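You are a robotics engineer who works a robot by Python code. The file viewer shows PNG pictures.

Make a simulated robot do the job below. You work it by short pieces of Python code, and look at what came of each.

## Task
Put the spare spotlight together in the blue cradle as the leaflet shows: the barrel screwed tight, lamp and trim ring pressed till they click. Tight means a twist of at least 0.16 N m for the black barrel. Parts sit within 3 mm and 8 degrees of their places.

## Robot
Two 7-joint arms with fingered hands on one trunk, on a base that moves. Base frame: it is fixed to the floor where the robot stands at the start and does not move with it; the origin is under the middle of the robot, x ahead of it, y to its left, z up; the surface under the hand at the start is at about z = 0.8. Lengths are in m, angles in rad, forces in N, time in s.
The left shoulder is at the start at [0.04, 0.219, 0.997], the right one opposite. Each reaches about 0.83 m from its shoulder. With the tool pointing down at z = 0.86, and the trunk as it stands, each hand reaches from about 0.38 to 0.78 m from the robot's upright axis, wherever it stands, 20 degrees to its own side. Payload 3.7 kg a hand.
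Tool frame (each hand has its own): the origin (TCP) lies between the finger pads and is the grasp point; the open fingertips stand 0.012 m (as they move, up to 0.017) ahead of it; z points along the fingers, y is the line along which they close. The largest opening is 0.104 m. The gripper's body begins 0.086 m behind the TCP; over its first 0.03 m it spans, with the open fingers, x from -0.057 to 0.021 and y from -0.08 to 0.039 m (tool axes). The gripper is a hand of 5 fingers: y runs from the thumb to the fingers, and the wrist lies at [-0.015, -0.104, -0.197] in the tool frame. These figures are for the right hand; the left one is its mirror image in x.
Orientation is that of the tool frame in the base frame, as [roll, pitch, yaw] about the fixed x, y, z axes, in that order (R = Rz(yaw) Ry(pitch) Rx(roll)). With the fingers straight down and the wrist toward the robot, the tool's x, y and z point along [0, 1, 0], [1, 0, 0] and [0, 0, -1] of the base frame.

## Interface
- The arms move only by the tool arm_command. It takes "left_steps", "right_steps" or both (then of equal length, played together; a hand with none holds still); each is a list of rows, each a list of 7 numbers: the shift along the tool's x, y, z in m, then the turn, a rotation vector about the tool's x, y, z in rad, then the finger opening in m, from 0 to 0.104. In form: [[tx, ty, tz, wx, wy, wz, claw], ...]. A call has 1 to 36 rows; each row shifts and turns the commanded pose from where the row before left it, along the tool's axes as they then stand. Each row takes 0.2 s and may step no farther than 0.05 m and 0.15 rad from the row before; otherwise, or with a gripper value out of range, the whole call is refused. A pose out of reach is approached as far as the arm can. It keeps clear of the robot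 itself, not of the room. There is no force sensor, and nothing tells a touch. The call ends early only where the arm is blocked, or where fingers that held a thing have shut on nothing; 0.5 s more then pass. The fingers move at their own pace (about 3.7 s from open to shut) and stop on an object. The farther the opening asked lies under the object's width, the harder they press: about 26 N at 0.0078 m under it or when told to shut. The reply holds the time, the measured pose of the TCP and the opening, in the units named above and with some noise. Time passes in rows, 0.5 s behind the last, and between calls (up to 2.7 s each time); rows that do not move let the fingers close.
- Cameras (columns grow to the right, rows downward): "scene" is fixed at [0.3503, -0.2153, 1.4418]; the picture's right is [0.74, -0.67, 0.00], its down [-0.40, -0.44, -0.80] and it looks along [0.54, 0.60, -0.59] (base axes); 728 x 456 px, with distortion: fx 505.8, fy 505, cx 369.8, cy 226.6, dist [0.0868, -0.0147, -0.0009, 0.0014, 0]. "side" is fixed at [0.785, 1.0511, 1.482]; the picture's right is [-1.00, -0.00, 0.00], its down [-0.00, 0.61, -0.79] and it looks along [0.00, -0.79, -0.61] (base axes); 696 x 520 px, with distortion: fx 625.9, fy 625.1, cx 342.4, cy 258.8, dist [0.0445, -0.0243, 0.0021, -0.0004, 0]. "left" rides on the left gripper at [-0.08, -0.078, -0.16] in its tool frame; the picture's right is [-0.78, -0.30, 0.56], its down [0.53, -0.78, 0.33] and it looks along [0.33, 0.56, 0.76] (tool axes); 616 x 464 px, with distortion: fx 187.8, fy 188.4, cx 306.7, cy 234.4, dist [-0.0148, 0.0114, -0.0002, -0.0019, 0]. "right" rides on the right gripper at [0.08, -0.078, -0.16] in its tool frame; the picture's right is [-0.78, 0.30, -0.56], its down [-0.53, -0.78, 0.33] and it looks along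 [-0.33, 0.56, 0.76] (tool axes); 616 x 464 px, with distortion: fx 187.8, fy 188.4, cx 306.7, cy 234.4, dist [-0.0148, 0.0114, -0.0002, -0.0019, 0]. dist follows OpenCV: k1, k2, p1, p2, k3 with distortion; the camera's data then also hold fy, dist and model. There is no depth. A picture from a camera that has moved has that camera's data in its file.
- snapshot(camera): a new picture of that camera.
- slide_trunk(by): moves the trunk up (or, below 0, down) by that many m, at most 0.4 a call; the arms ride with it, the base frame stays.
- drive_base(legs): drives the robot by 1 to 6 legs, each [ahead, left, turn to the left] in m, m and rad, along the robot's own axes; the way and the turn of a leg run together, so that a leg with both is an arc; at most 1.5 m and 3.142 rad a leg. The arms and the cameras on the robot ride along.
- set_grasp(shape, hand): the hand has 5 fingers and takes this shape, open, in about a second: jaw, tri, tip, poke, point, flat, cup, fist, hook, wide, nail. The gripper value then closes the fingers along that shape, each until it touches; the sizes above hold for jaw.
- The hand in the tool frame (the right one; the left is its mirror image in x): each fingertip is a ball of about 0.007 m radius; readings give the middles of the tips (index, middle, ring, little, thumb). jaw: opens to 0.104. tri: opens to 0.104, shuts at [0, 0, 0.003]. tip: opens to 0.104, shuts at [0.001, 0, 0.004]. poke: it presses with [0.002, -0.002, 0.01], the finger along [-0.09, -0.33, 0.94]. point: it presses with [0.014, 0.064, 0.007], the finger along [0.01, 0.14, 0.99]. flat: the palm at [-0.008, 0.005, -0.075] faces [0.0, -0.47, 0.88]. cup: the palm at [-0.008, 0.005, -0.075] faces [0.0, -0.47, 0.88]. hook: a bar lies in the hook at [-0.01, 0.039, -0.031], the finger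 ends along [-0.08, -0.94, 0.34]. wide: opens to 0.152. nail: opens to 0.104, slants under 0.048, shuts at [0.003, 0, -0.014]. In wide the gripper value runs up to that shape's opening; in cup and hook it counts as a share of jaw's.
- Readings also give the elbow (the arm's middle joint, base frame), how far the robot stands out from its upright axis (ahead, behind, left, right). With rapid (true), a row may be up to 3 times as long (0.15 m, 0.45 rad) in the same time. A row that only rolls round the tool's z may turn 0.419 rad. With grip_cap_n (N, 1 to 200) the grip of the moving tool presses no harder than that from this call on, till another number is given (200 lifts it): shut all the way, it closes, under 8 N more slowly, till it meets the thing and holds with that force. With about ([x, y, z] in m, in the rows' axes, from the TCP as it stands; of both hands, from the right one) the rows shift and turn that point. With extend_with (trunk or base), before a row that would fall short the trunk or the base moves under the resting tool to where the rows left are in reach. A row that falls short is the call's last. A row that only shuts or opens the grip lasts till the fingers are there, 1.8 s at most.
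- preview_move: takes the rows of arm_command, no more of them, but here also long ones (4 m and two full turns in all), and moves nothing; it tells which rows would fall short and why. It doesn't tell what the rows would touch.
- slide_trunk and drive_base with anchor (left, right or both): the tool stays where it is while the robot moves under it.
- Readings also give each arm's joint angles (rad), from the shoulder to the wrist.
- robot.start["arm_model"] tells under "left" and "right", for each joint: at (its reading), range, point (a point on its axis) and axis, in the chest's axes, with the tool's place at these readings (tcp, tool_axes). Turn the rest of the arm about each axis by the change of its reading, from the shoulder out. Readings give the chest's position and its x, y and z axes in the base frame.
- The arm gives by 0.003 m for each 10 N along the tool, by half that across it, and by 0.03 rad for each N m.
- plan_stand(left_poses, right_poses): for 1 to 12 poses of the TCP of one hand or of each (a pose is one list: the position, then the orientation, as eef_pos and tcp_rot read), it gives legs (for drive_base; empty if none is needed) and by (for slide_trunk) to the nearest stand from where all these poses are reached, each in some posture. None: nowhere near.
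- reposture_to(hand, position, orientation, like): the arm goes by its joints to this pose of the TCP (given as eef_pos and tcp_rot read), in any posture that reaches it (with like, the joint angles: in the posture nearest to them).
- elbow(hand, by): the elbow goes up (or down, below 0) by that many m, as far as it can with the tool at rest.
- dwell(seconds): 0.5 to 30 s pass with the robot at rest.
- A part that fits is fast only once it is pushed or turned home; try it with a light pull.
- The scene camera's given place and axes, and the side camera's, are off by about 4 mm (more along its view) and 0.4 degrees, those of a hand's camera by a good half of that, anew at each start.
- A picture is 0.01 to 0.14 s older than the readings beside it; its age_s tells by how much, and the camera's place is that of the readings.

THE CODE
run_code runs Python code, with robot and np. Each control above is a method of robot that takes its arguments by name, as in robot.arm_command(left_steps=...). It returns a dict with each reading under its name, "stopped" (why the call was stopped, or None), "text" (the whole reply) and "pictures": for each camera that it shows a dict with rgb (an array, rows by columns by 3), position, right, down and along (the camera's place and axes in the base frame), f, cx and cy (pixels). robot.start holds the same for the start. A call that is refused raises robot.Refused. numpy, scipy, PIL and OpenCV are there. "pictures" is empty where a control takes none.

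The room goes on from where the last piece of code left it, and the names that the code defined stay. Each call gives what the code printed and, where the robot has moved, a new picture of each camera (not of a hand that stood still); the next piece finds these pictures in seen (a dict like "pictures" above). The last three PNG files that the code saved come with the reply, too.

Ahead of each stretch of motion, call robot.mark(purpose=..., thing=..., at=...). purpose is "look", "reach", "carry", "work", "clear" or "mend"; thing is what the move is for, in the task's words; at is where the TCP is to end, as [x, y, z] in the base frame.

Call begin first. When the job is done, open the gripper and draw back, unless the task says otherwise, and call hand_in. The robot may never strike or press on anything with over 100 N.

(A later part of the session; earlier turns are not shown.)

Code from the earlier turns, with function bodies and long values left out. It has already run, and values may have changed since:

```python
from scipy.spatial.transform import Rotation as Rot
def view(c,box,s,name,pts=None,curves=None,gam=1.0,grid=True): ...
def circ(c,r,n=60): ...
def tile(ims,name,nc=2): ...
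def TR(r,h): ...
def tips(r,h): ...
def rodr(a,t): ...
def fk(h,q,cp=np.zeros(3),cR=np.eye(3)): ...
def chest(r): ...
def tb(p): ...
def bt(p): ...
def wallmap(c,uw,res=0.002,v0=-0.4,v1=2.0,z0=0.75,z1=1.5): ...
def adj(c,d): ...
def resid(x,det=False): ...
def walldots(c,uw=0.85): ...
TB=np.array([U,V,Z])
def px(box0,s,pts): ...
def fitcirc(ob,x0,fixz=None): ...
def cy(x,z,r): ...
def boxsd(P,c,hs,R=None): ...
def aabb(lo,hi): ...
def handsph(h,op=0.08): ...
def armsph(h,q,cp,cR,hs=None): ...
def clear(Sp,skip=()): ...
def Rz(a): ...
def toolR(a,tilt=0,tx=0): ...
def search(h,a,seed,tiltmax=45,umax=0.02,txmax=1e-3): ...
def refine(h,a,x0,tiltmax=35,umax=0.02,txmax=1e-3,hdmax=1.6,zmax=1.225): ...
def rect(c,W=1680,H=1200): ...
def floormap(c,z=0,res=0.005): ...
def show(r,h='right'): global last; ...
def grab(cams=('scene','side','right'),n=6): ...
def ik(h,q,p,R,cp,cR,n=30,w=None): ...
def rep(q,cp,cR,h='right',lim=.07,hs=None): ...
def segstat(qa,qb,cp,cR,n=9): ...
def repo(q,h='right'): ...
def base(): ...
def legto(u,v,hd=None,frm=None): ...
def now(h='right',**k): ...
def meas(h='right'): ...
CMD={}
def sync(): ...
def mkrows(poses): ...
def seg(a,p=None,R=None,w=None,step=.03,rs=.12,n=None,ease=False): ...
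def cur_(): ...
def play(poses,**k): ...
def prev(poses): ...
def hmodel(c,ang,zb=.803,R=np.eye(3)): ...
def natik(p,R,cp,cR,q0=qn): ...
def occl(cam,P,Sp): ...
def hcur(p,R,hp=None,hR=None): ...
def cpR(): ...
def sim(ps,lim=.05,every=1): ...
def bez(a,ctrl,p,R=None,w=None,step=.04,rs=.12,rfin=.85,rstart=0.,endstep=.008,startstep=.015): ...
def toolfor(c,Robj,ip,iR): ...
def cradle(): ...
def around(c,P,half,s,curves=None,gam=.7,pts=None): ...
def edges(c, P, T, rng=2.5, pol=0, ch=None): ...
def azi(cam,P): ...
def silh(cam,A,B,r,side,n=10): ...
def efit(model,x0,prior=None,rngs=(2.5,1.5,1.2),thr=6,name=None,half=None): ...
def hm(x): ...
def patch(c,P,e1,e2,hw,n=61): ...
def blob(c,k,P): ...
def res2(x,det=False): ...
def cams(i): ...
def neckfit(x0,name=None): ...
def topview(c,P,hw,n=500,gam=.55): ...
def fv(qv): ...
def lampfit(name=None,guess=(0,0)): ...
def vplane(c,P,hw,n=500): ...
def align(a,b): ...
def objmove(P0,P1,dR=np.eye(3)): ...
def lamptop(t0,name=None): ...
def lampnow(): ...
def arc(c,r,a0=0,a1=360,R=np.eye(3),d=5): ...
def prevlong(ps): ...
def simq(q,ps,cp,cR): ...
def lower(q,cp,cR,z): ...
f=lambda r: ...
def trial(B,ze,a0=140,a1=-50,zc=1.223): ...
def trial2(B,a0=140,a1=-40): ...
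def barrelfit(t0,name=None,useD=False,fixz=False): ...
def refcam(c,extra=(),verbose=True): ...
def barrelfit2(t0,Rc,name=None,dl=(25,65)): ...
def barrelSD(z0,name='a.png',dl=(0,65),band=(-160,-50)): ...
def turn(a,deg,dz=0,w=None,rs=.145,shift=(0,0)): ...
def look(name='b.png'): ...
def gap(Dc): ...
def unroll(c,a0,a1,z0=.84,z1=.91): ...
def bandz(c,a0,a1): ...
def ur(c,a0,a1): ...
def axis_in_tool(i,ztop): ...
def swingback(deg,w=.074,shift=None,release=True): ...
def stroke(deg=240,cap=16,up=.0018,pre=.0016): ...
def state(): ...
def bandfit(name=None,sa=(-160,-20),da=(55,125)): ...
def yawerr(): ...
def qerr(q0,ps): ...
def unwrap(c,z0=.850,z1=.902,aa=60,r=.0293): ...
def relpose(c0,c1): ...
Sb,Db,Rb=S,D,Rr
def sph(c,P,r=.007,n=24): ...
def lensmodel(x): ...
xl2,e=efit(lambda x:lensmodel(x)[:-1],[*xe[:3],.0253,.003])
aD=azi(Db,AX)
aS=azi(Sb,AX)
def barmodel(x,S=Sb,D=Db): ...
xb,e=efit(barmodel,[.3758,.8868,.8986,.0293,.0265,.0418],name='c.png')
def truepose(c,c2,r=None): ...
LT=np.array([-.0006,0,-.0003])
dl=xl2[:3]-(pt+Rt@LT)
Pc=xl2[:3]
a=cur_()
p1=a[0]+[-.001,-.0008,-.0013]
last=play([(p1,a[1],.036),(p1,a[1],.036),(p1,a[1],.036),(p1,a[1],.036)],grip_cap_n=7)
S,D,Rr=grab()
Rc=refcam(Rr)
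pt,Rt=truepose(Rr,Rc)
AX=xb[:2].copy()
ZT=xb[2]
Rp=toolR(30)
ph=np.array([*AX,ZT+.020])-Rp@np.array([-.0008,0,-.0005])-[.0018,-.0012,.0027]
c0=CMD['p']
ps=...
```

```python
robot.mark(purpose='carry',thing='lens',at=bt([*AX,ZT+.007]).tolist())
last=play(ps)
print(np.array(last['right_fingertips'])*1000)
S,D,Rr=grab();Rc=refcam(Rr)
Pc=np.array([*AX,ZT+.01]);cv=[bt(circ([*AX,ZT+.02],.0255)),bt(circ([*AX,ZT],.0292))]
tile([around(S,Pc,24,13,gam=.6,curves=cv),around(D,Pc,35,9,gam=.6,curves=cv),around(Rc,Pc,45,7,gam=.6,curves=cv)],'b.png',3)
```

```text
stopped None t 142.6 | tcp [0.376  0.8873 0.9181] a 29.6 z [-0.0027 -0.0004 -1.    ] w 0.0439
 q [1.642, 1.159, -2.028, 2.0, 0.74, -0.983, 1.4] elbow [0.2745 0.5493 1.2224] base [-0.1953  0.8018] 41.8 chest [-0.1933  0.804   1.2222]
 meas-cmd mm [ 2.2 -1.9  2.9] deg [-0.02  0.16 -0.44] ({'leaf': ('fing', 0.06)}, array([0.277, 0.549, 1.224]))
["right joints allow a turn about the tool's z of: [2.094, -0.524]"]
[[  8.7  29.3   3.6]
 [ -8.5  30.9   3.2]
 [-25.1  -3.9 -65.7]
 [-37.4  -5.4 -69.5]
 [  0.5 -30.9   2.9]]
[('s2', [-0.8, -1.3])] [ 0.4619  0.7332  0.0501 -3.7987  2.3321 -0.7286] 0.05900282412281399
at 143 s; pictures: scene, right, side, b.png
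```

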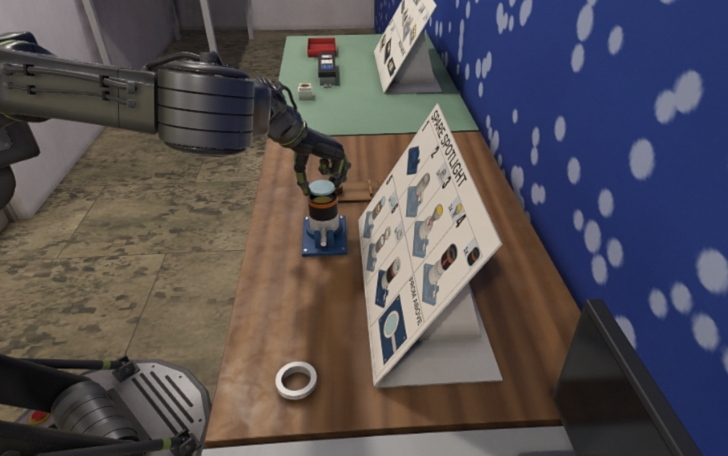

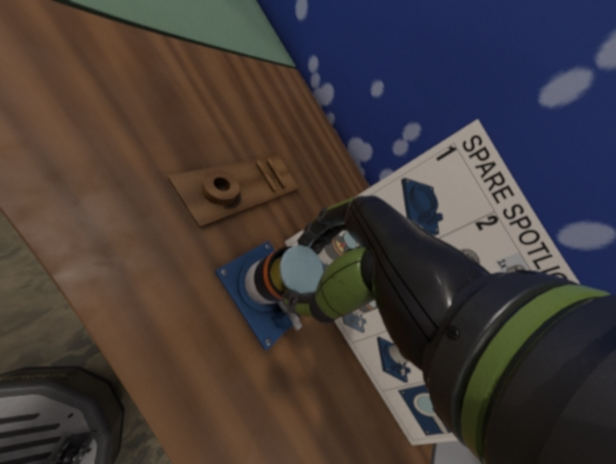

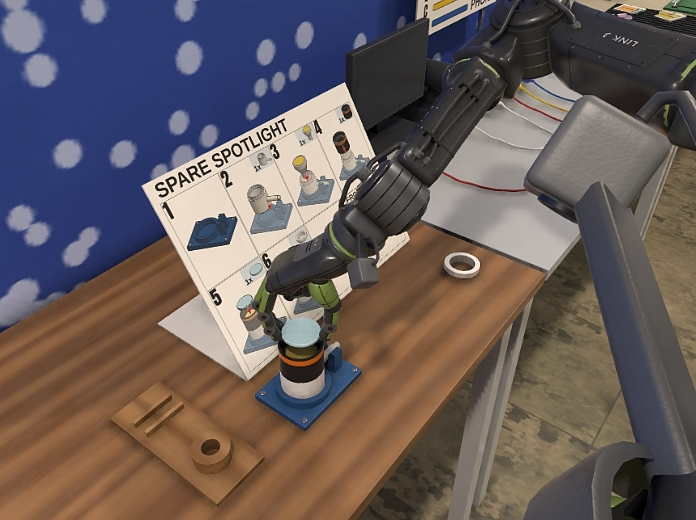

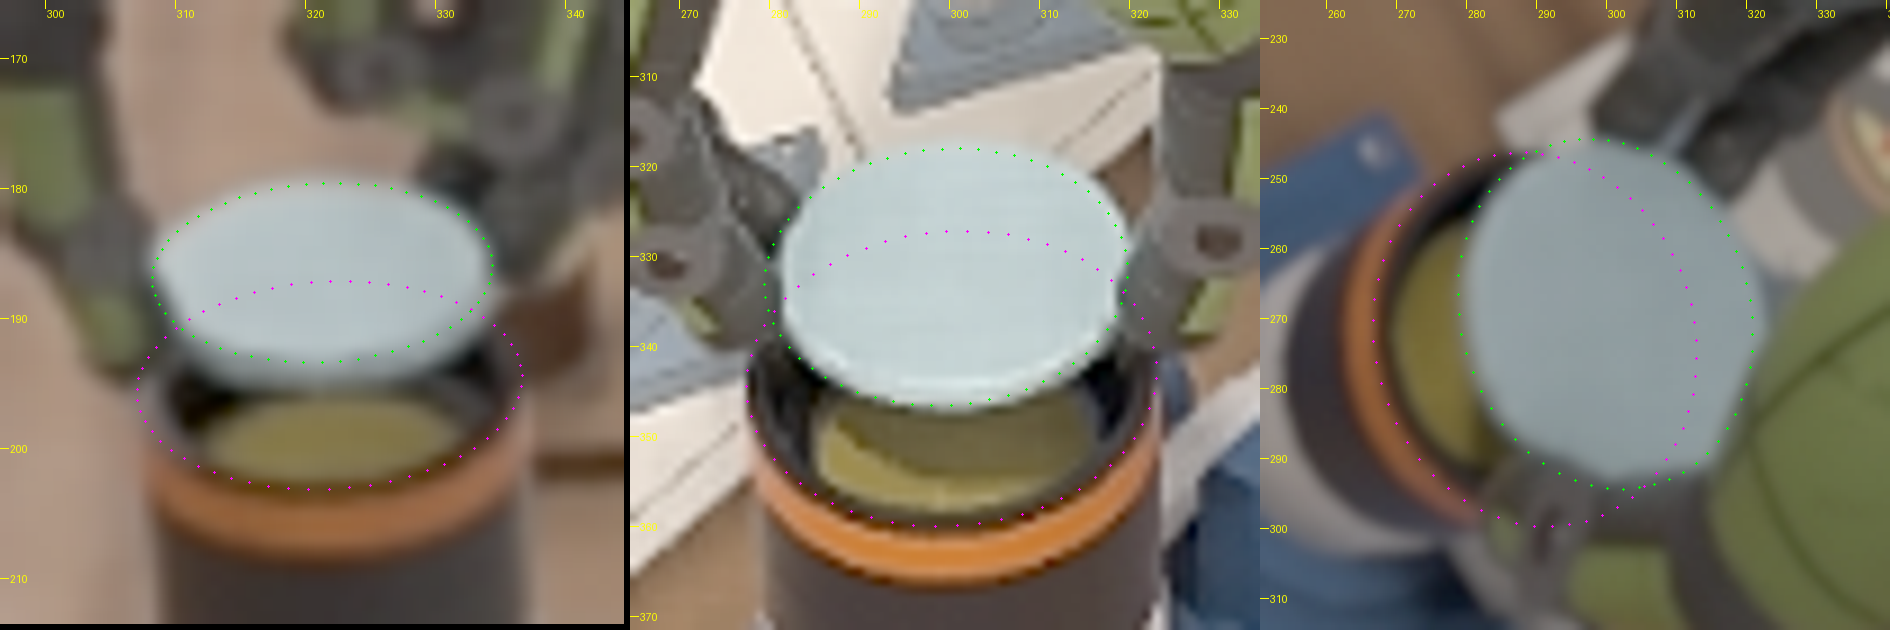

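```python
chc=[.7,-.35,-.35]; chl=[0,-.5,-.5]
def lm(x,t=None,r=None):
    top=x[:3];r=x[3] if r is None else r;t=x[4] if t is None else t;bot=top-[0,0,t]
    return [(D,arc(top,r,aD+105,aD+255,d=3),0,[1.4,-.7,-.7]),(D,arc(bot,r,aD-75,aD+75,d=3),0,chl),(S,arc(top,r,aS+110,aS+255),0,[1.4,-.7,-.7]),(S,arc(bot,r,aS-45,aS+80),0,chl)]
x0=[*AX,ZT+.02,.025,.003]
x,e=efit(lm,x0,name='b.png');print(x.round(5),e,(x[:2]-AX)*1000)
for r in(.0248,.0251,.0254):
    x,e=efit(lambda x:lm(x,x[3],r),[*AX,ZT+.02,.003]);print(r,(x*1000).round(2),e,((x[:2]-AX)*1000).round(2))
def bar2(x):
    c=x[:3];r=.0292;M=[]
    for cam in(D,S):
        for sd in(1,-1): M.append((cam,silh(cam,c-[0,0,.014],c-[0,0,.038],r,sd)))
    return M+[(D,arc(c,.0262,aD-45,aD+45,d=3)),(D,arc(c-[0,0,.0418],r,aD-70,aD+70)),(S,arc(c-[0,0,.0418],r,aS-70,aS+70))]
print(efit(bar2,[*AX,ZT])[0]*1000, bandfit(da=(aD-65,aD+65),sa=(aS-65,aS+65)))
```

```text
[0.3757 0.8857 0.9201 0.0247 0.0045] 0.1929067191461215 [-0.2419 -1.589 ]
0.0248 [375.67 885.69 919.92   4.15] 0.1798291550736477 [-0.27 -1.59]
0.0251 [375.58 885.75 919.66   3.38] 0.15652174857234316 [-0.36 -1.53]
0.0254 [375.57 885.78 919.34   2.64] 0.17960263816221955 [-0.38 -1.5 ]
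[375.8868 887.3594 898.4178] (array([0.3764, 0.8869, 0.8987]), 0.1)
at 143 s; pictures: b.png
```

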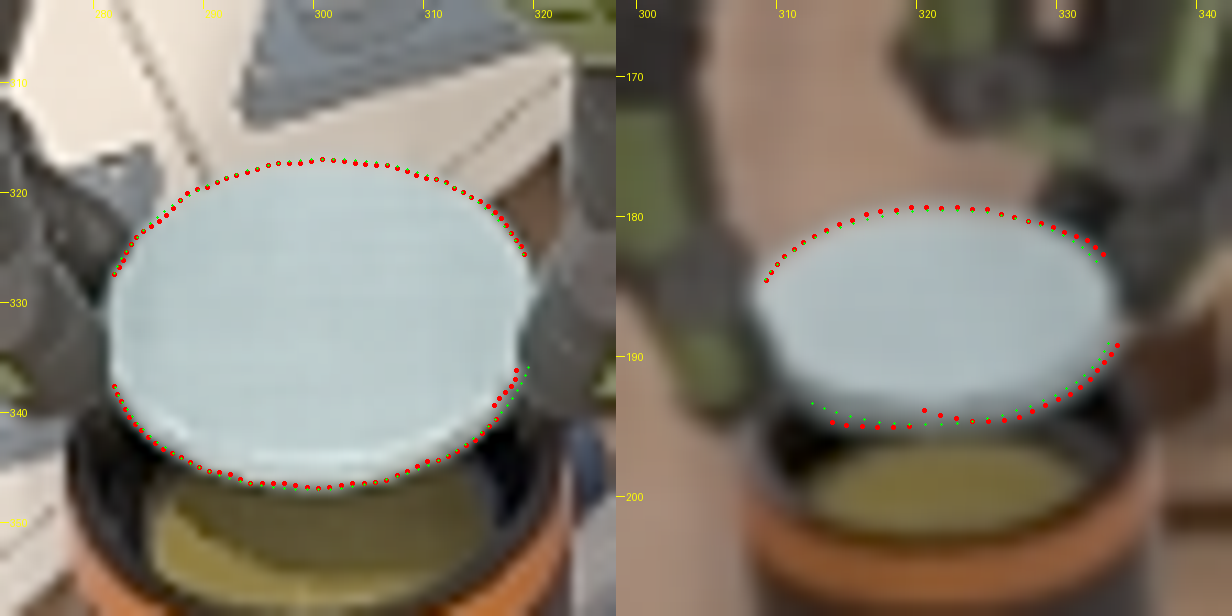

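```python
AX=np.array([.3761,.88715])
a=cur_();dl=np.array([.0005,.0014,-.0132])
last=play([(a[0]+dl*np.array([min(1,2*t),min(1,2*t),t]),a[1],a[2]) for t in(.45,.8,1)])
S,D,Rr=grab()
x,e=efit(lambda x:lm(x,.0035,.025),[*AX,ZT+.008],name='c.png');print((x*1000).round(2),e,((x[:2]-AX)*1000).round(2))
print(bandfit(da=(aD-65,aD+65),sa=(aS-65,aS+65)))
Pc=np.array([*AX,ZT+.003])
tile([around(S,Pc,24,13,gam=.6),around(D,Pc,35,9,gam=.6),around(Rr,Pc,45,7,gam=.6)],'b.png',3)
```

```text
stopped None t 143.5 | tcp [0.3761 0.8898 0.9057] a 29.6 z [ 0.0023  0.0013 -1.    ] w 0.0439
 q [1.621, 1.138, -2.049, 1.977, 0.7, -0.956, 1.438] elbow [0.2763 0.555  1.2216] base [-0.1953  0.8018] 41.8 chest [-0.1949  0.8037  1.2242]
 meas-cmd mm [ 1.9 -0.8  3.7] deg [ 0.07 -0.13 -0.38] ({'leaf': ('fing', 0.055)}, array([0.277, 0.555, 1.223]))
["right joints allow a turn about the tool's z of: [2.094, -0.524]"]
[376.07 887.24 908.33] 0.1151102220887801 [-0.03  0.09]
(array([0.3762, 0.8871, 0.899 ]), 0.1)
at 144 s; pictures: scene, right, side, c.png, b.png
```

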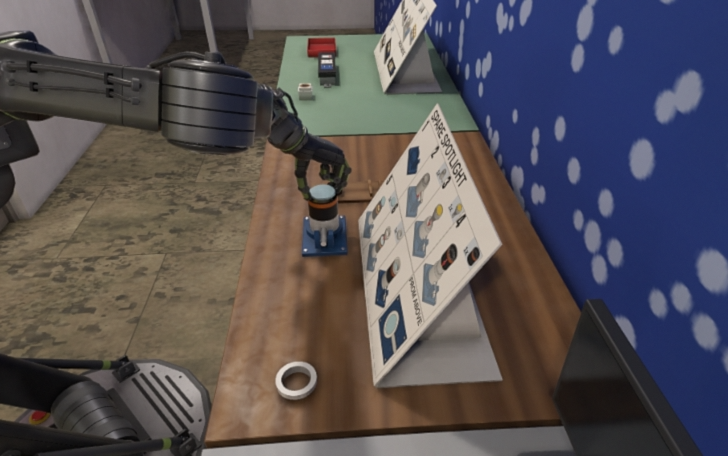

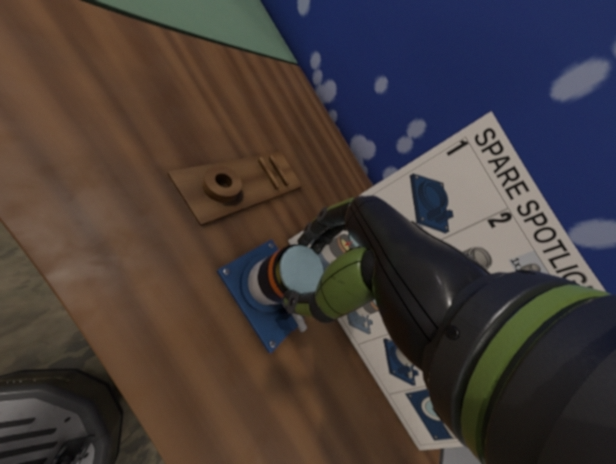

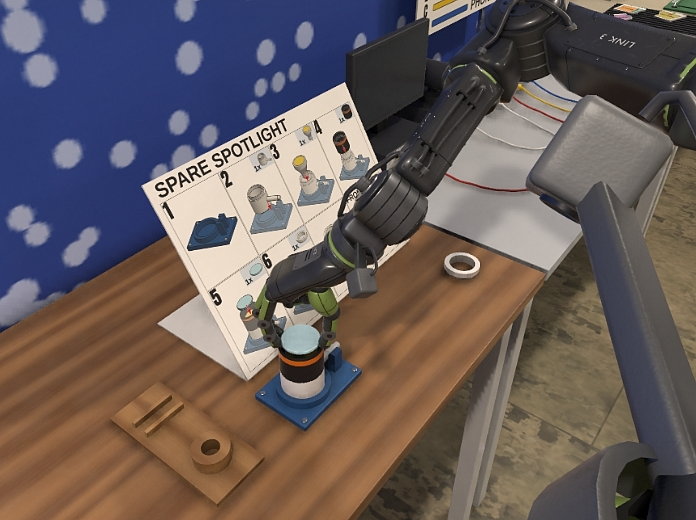

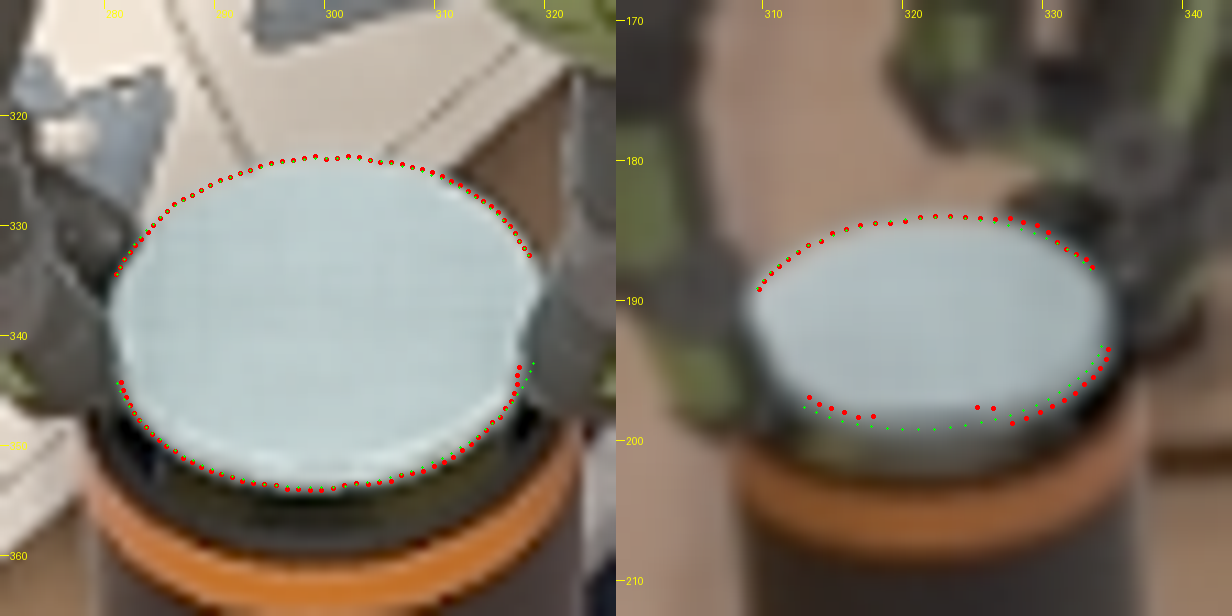

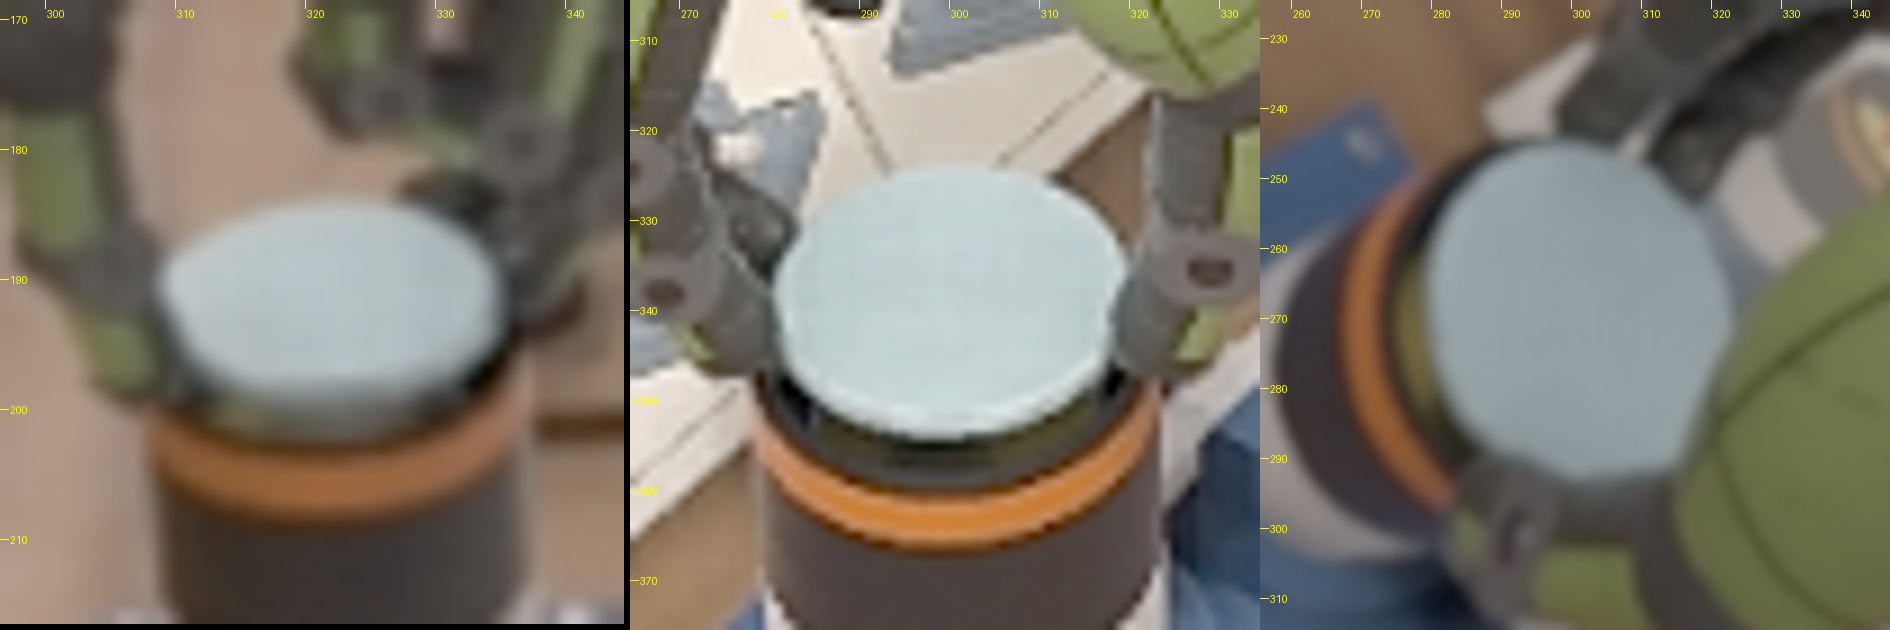

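```python
last=play(seg(cur_(),w=.060,n=1))
S,D,Rr=grab()
Pc=np.array([*AX,ZT-.005]);cv=[bt(circ([*AX,ZT-.008],.025))]
tile([around(S,Pc,24,13,gam=.6,curves=cv),around(D,Pc,35,9,gam=.6,curves=cv),around(Rr,Pc,45,7,gam=.6,curves=cv)],'b.png',3)
```

```text
stopped None t 145.4 | tcp [0.3757 0.8907 0.904 ] a 29.6 z [ 0.0005  0.0003 -1.    ] w 0.0587
 q [1.62, 1.136, -2.051, 1.974, 0.702, -0.955, 1.44] elbow [0.2754 0.5564 1.2227] base [-0.1953  0.8018] 41.8 chest [-0.1948  0.804   1.2242]
 meas-cmd mm [1.4 0.1 2. ] deg [ 0.02 -0.03 -0.38] ({'leaf': ('fing', 0.054)}, array([0.278, 0.556, 1.223]))
["right joints allow a turn about the tool's z of: [2.094, -0.524]"]
at 145 s; pictures: scene, right, side, b.png
```

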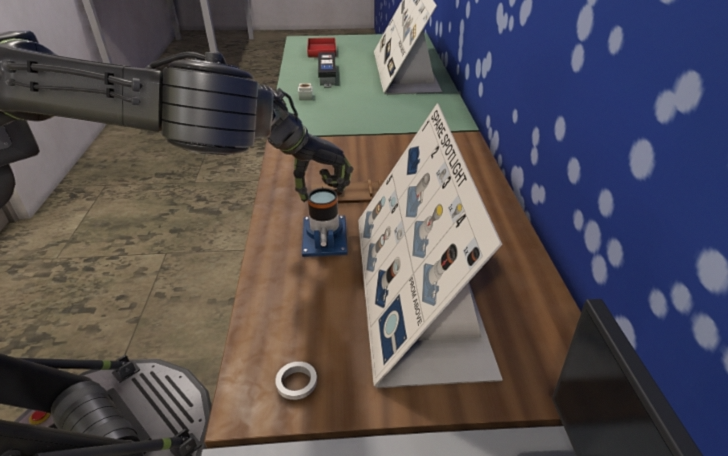

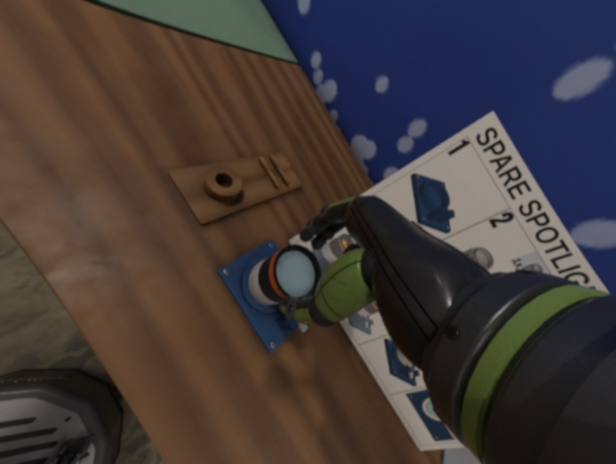

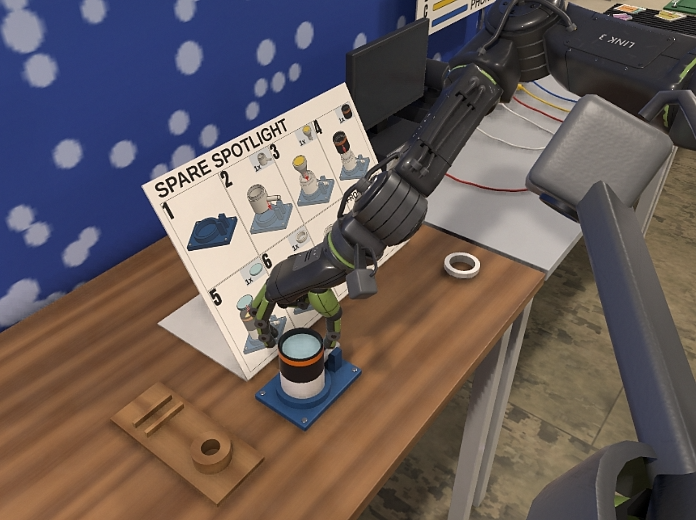

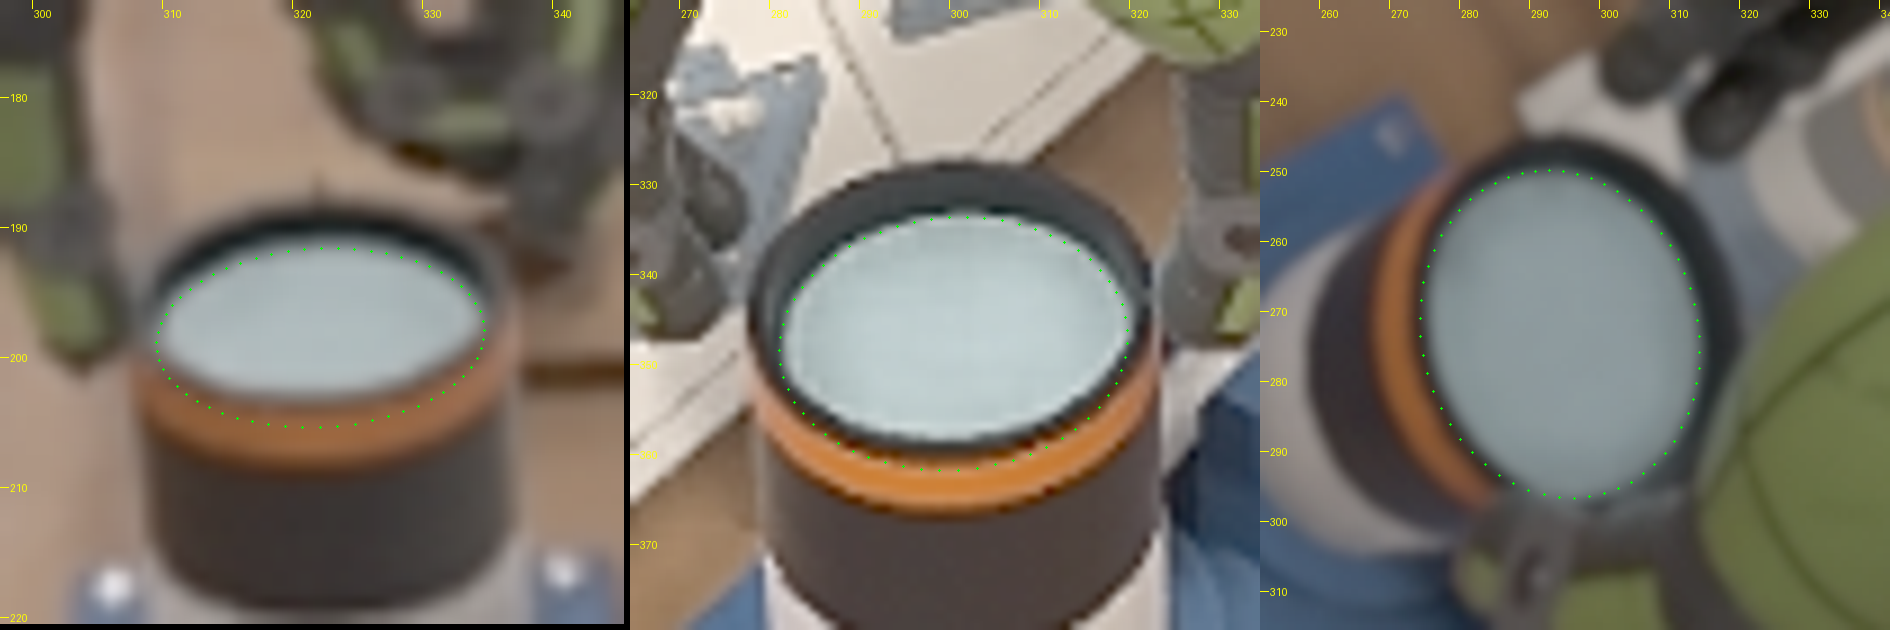

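```python
Sl5,Dl5=S,D
for cam,a0 in((D,aD),(S,aS)):
    x,e=efit(lambda x:[(cam,arc([*AX,x[0]],.025,a0+110,a0+250,d=3),0,chl)],[ZT-.007]);print('lens top',x,e)
x,e=efit(lambda x:[(Db,arc([*AX,x[0]],.0262,aD+130,aD+230,d=3),0,[1,0,-1])],[ZT-.011],thr=1);print('ledge',x,e)
Pr=np.array([.3354,.5159,.8181])
aDr,aSr=azi(D,Pr[:2]),azi(S,Pr[:2]);print(aDr,aSr)
def ringm(x):
    c=x[:3];M=[]
    for cam,a0 in((D,aDr),(S,aSr)):
        M+=[(cam,arc(c,x[3],a0+95,a0+265),0,chl),(cam,arc(c,x[4],a0-70,a0+70),0,[0,.5,.5])]
    return M+[(S,arc(c-[0,0,x[5]],x[3],aSr-70,aSr+70),0,[1,0,-1]),(D,arc(c-[0,0,x[5]],x[3],aDr-70,aDr+70),0,chl)]
xr,e=efit(ringm,[*Pr,.030,.0215,.007],name='c.png');print(xr.round(4),e)
tile([around(S,Pr,32,10,gam=.8),around(D,Pr,26,12,gam=.8)],'b.png',2)
```

```text
lens top [0.8911] 0.19498769031551424
lens top [0.8912] 0.0982845321568351
ledge [0.8865] 0.19679289751657372
113.7368675909448 -81.23369247202584
[0.3353 0.5166 0.8186 0.03   0.0215 0.0092] 0.09674182938459142
at 145 s; pictures: c.png, b.png
```

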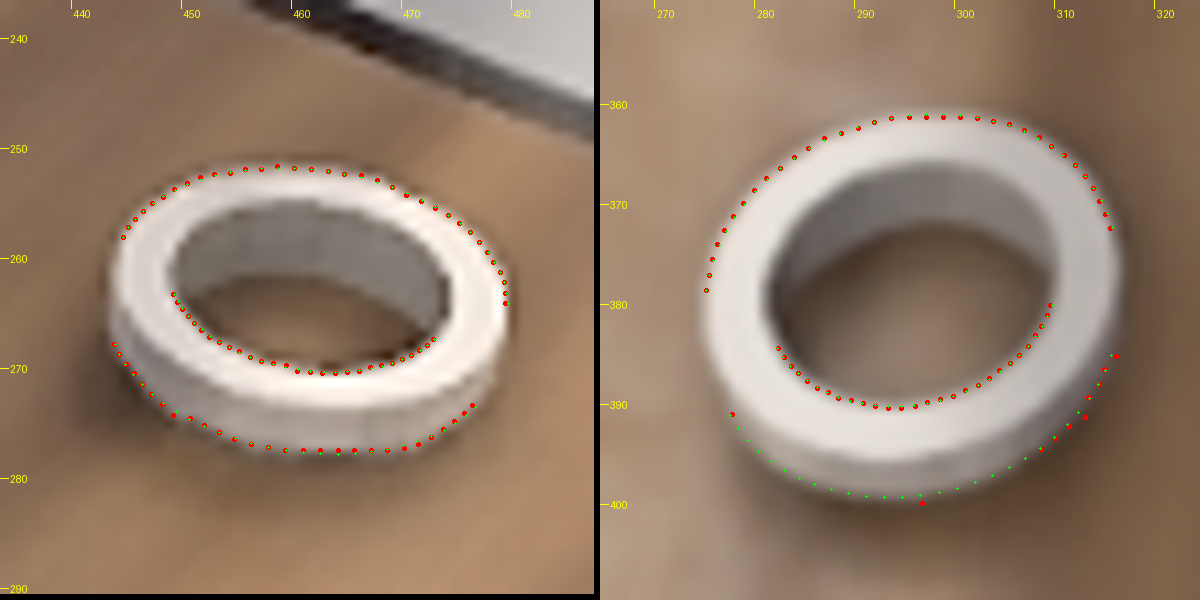

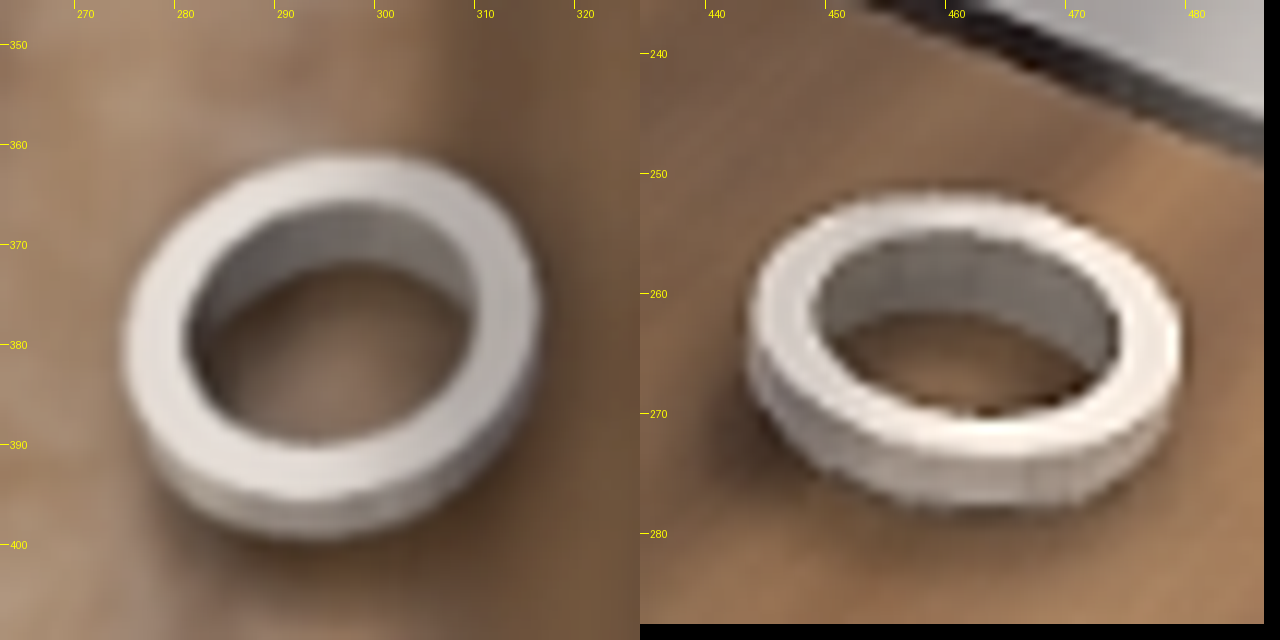

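```python
OFF=np.array([.0018,-.0010,.0027])
RT=np.array([-.0004,0,-.0012])  # ring top centre in tool frame
def ringpath(ang,h=.035):
    Rg=toolR(ang);pg=xr[:3]-Rg@RT-OFF+[0,0,h];c0=CMD['p']
    return bez(cur_(),[c0+[0,0,.055],[.33,.80,.97],[.32,.55,.95],pg+[0,0,.05]],pg,Rg,w=.076,rstart=.1,rfin=.85,step=.04)
for ang in(-30,0,30,50,70):
    print(ang);ps=ringpath(ang,0);sim(ps,every=3);prev(ps)
```

```text
-30
[0.373 0.888 0.916] [ 1.64  1.15 -2.05  1.99  0.73 -0.97  1.41] 0.0 ({}, array([0.276, 0.552, 1.226]))
[0.351 0.801 0.948] [ 1.73  1.43 -2.04  2.24  0.71 -1.18  1.5 ] 0.0 ({}, array([0.234, 0.475, 1.225]))
[0.336 0.691 0.939] [ 1.71  1.77 -2.07  2.37  0.62 -1.26  1.54] 0.0 ({}, array([0.154, 0.401, 1.209]))
[0.33  0.585 0.904] [ 1.65  2.03 -2.14  2.31  0.51 -1.17  1.6 ] 0.0 ({}, array([0.08 , 0.365, 1.203]))
[0.333 0.521 0.838] [ 1.71  2.02 -2.39  2.11  0.38 -1.11  1.86] 0.0 ({'table': ('thumb', 0.024)}, array([0.081, 0.366, 1.192]))
[0.334 0.518 0.815] [ 1.75  1.98 -2.49  2.05  0.32 -1.06  1.93] 0.0 ({'table': ('fing', 0.001)}, array([0.093, 0.371, 1.188]))
every row is in reach
0
[0.373 0.888 0.916] [ 1.64  1.15 -2.05  1.99  0.73 -0.97  1.41] 0.0 ({}, array([0.276, 0.552, 1.226]))
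[0.351 0.801 0.948] [ 1.74  1.47 -2.05  2.24  0.73 -1.09  1.35] 0.0 ({}, array([0.226, 0.465, 1.224]))
[0.336 0.691 0.939] [ 1.72  1.87 -2.06  2.34  0.68 -1.05  1.2 ] 0.0 ({}, array([0.128, 0.386, 1.204]))
[0.33  0.585 0.904] [ 1.65  2.16 -2.1   2.25  0.63 -0.84  1.07] 0.0 ({}, array([0.041, 0.355, 1.201]))
[0.333 0.521 0.838] [ 1.75  2.22 -2.34  2.05  0.48 -0.68  1.15] 0.0 ({'table': ('thumb', 0.024)}, array([0.023, 0.354, 1.179]))
[0.333 0.518 0.815] [ 1.82  2.21 -2.44  1.99  0.42 -0.64  1.18] 0.0 ({'table': ('thumb', 0.001)}, array([0.026, 0.357, 1.166]))
every row is in reach
30
[0.373 0.888 0.916] [ 1.64  1.15 -2.05  1.99  0.73 -0.97  1.41] 0.0 ({}, array([0.276, 0.552, 1.226]))
[0.351 0.801 0.948] [ 1.75  1.5  -2.06  2.22  0.77 -1.    1.2 ] 0.0 ({}, array([0.219, 0.457, 1.222]))
[0.336 0.691 0.939] [ 1.73  1.93 -2.04  2.28  0.85 -0.86  0.8 ] 0.0 ({}, array([0.111, 0.377, 1.201]))
[0.33  0.585 0.904] [ 1.58  2.18 -2.03  2.14  1.07 -0.57  0.37] 0.0 ({}, array([0.034, 0.353, 1.214]))
[0.333 0.521 0.838] [ 1.51  2.13 -2.22  1.89  1.29 -0.25  0.08] 0.0 ({'table': ('thumb', 0.024)}, array([0.048, 0.355, 1.223]))
[0.333 0.518 0.815] [ 1.56  2.09 -2.33  1.83  1.26 -0.19  0.1 ] 0.0 ({'leaf': ('fing', 0.046), 'table': ('thumb', 0.001)}, array([0.058, 0.358, 1.212]))
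every row is in reach
50
[0.373 0.888 0.916] [ 1.64  1.15 -2.05  1.99  0.73 -0.97  1.41] 0.0 ({}, array([0.276, 0.552, 1.226]))
[0.351 0.801 0.948] [ 1.76  1.52 -2.07  2.21  0.81 -0.94  1.09] 0.0 ({}, array([0.215, 0.452, 1.221]))
[0.336 0.691 0.939] [ 1.73  1.95 -2.02  2.23  1.03 -0.77  0.5 ] 0.0 ({}, array([0.105, 0.375, 1.2  ]))
[0.33  0.585 0.904] [ 1.58  2.17 -2.01  2.04  1.52 -0.56 -0.25] 0.0 ({}, array([0.039, 0.354, 1.214]))
[0.332 0.521 0.838] [ 1.77  2.19 -2.26  1.74  1.91 -0.57 -0.9 ] 0.0 ({'table': ('thumb', 0.024)}, array([0.032, 0.356, 1.178]))
[0.333 0.518 0.815] [ 1.84  2.19 -2.36  1.68  1.93 -0.54 -0.96] 0.0 ({'leaf': ('fing', 0.046), 'table': ('thumb', 0.001)}, array([0.037, 0.359, 1.165]))
every row is in reach
70
[0.373 0.888 0.916] [ 1.64  1.15 -2.05  1.99  0.73 -0.97  1.41] 0.0 ({}, array([0.276, 0.552, 1.226]))
[0.351 0.801 0.948] [ 1.78  1.54 -2.08  2.19  0.86 -0.88  0.97] 0.0 ({}, array([0.211, 0.448, 1.221]))
[0.336 0.691 0.939] [ 1.73  1.96 -2.01  2.17  1.25 -0.73  0.17] 0.0 ({}, array([0.105, 0.375, 1.2  ]))
[0.33  0.585 0.904] [ 1.7   2.15 -2.04  1.93  1.81 -0.72 -0.75] 0.0 ({}, array([0.046, 0.356, 1.195]))
[0.332 0.521 0.838] [ 1.91  2.15 -2.29  1.59  2.06 -0.86 -1.33] 0.0 ({'table': ('thumb', 0.024)}, array([0.05 , 0.363, 1.159]))
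[0.333 0.518 0.815] [ 1.97  2.14 -2.39  1.53  2.08 -0.84 -1.39] 0.0 ({'table': ('thumb', 0.001)}, array([0.056, 0.367, 1.148]))
every row is in reach
at 145 s; pictures: scene, side
```

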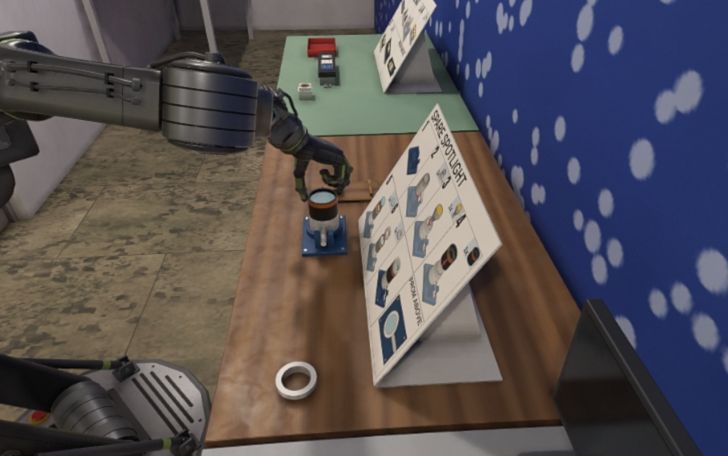

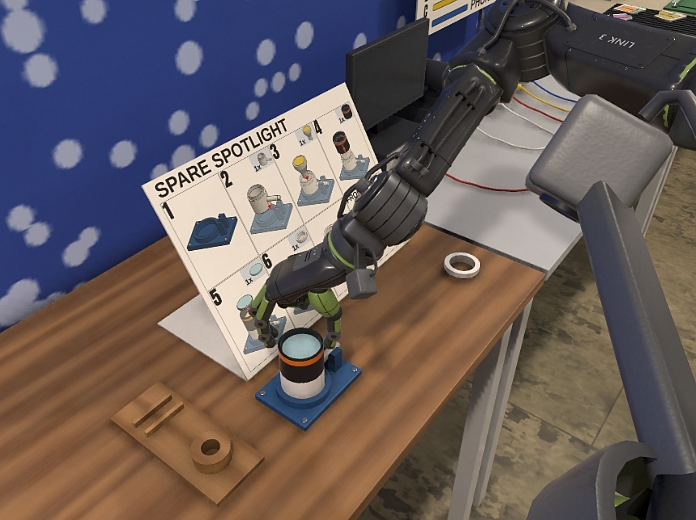

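```python
robot.mark(purpose='reach',thing='trim ring',at=bt(xr[:3]).tolist())
ps=ringpath(-10,.018);prev(ps)
last=play(ps)
print(np.array(last['right_fingertips'])*1000)
S,D,Rr=grab();Rc=refcam(Rr);T=tips(last,'right')
Pc=xr[:3]
tile([around(c,Pc+[0,0,.01],h,320//h,gam=.6,curves=[bt(circ(Pc,.03))]+[sph(c,t) for t in T[[0,1,4]]]) for c,h in((S,53),(D,45),(Rr,64))],'b.png',3)
```

```text
every row is in reach
stopped None t 148.6 | tcp [0.3326 0.5176 0.8362] a -10.1 z [-0.0032  0.0026 -1.    ] w 0.0748
 q [1.785, 2.204, -2.367, 2.08, 0.407, -0.831, 1.354] elbow [0.0281 0.3562 1.1701] base [-0.1953  0.8018] 41.8 chest [-0.1972  0.8037  1.2238]
 meas-cmd mm [-1.  -0.3  3.5] deg [ 0.15  0.18 -0.14] ({'leaf': ('fing', 0.065), 'table': ('fing', 0.023)}, array([0.026, 0.356, 1.172]))
["right joints allow a turn about the tool's z of: [1.92, -5.934]"]
[[  9.3  45.7   4.1]
 [ -8.9  44.9   4.2]
 [-24.6  -7.7 -56.1]
 [-35.2  -7.6 -62. ]
 [ -0.1 -45.8   3. ]]
[] [0. 0. 0. 0. 0. 0.]
at 149 s; pictures: scene, right, side, b.png
```

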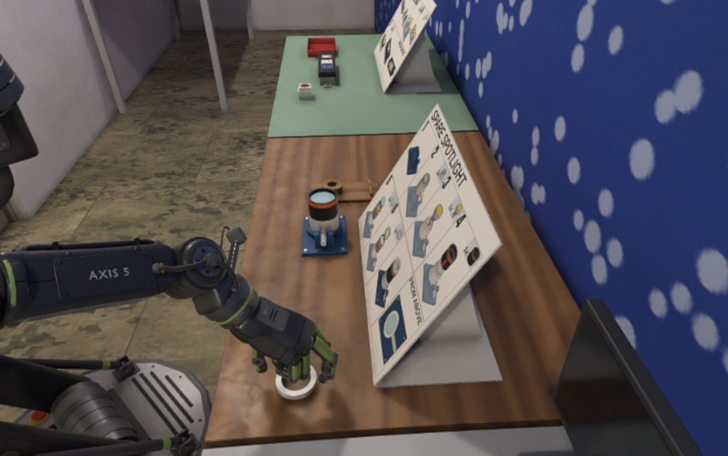

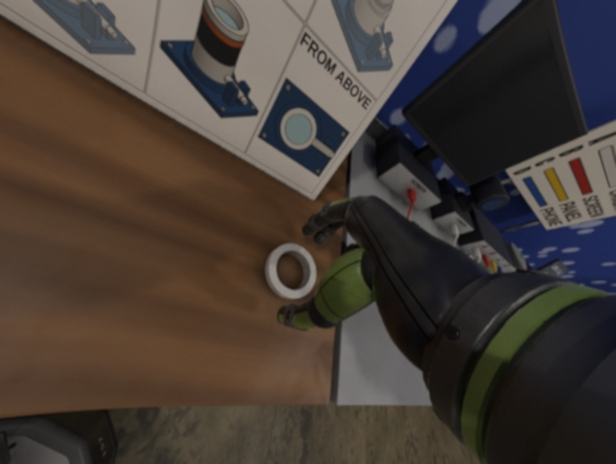

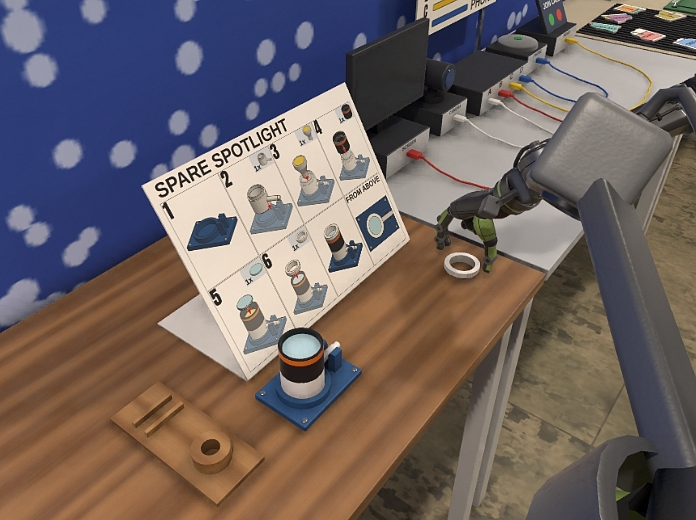

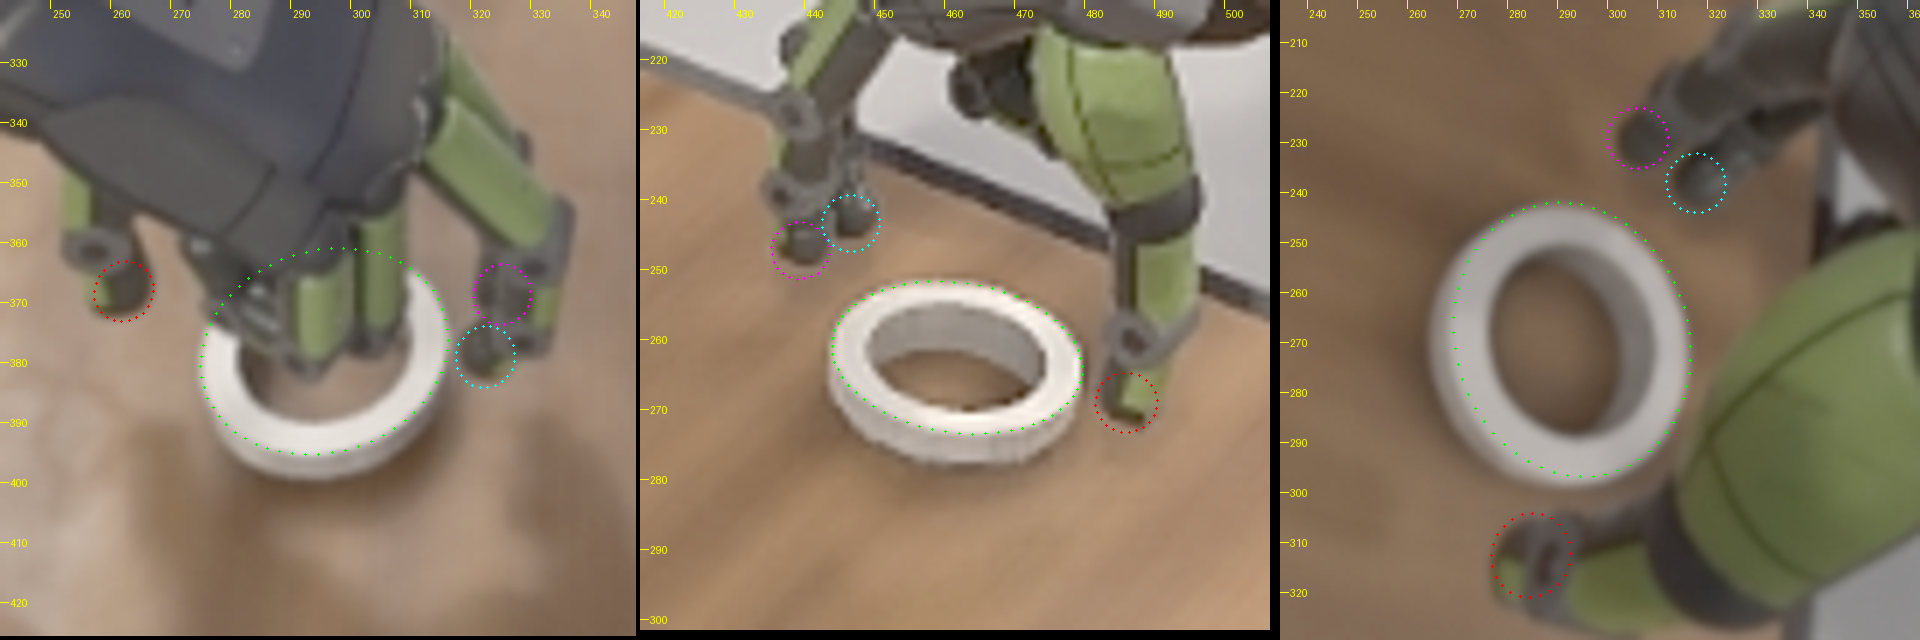

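```python
Sb2,Db2=S,D
p,R=meas();dl=xr[:3]-(p+R@np.array([0,0,-.001]));print(dl)
a=cur_();ps=[(a[0]+dl*np.array([min(1,2*t),min(1,2*t),t]),a[1],.066) for t in(.45,.8,1)]
ps+=[(ps[-1][0],a[1],.042)]
last=play(ps,grip_cap_n=26)
print(np.array(last['right_fingertips'])*1000)
S,D,Rr=grab();T=tips(last,'right')
tile([around(c,Pc+[0,0,.0],h,320//h,gam=.6,curves=[bt(circ(Pc,.03))]) for c,h in((S,45),(D,35),(Rr,53))],'b.png',3)
xb2=efit(bar2,[*AX,ZT])[0];print(xb2*1000, bandfit(da=(aD-65,aD+65),sa=(aS-65,aS+65)))
```

```text
[ 0.0027 -0.0011 -0.0186]
stopped None t 150.6 | tcp [0.3347 0.5163 0.8164] a -10.5 z [-0.0042  0.0028 -1.    ] w 0.047
 q [1.84, 2.187, -2.452, 2.028, 0.36, -0.808, 1.395] elbow [0.0352 0.3593 1.1639] base [-0.1953  0.8018] 41.8 chest [-0.1971  0.8037  1.2238]
 meas-cmd mm [-1.6 -0.6  2.2] deg [ 0.16  0.24 -0.49] ({'leaf': ('fing', 0.053), 'table': ('fing', 0.004)}, array([0.032, 0.358, 1.163]))
["right joints allow a turn about the tool's z of: [0.349, -5.934]"]
[[  8.4  31.6   3.5]
 [ -8.4  31.    3.9]
 [-24.1  -7.5 -59.5]
 [-35.9  -7.1 -65.8]
 [  0.2 -33.9   2.6]]
[375.8573 887.4001 898.397 ] (array([0.3762, 0.8871, 0.8991]), 0.1)
at 151 s; pictures: scene, right, side, b.png
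```

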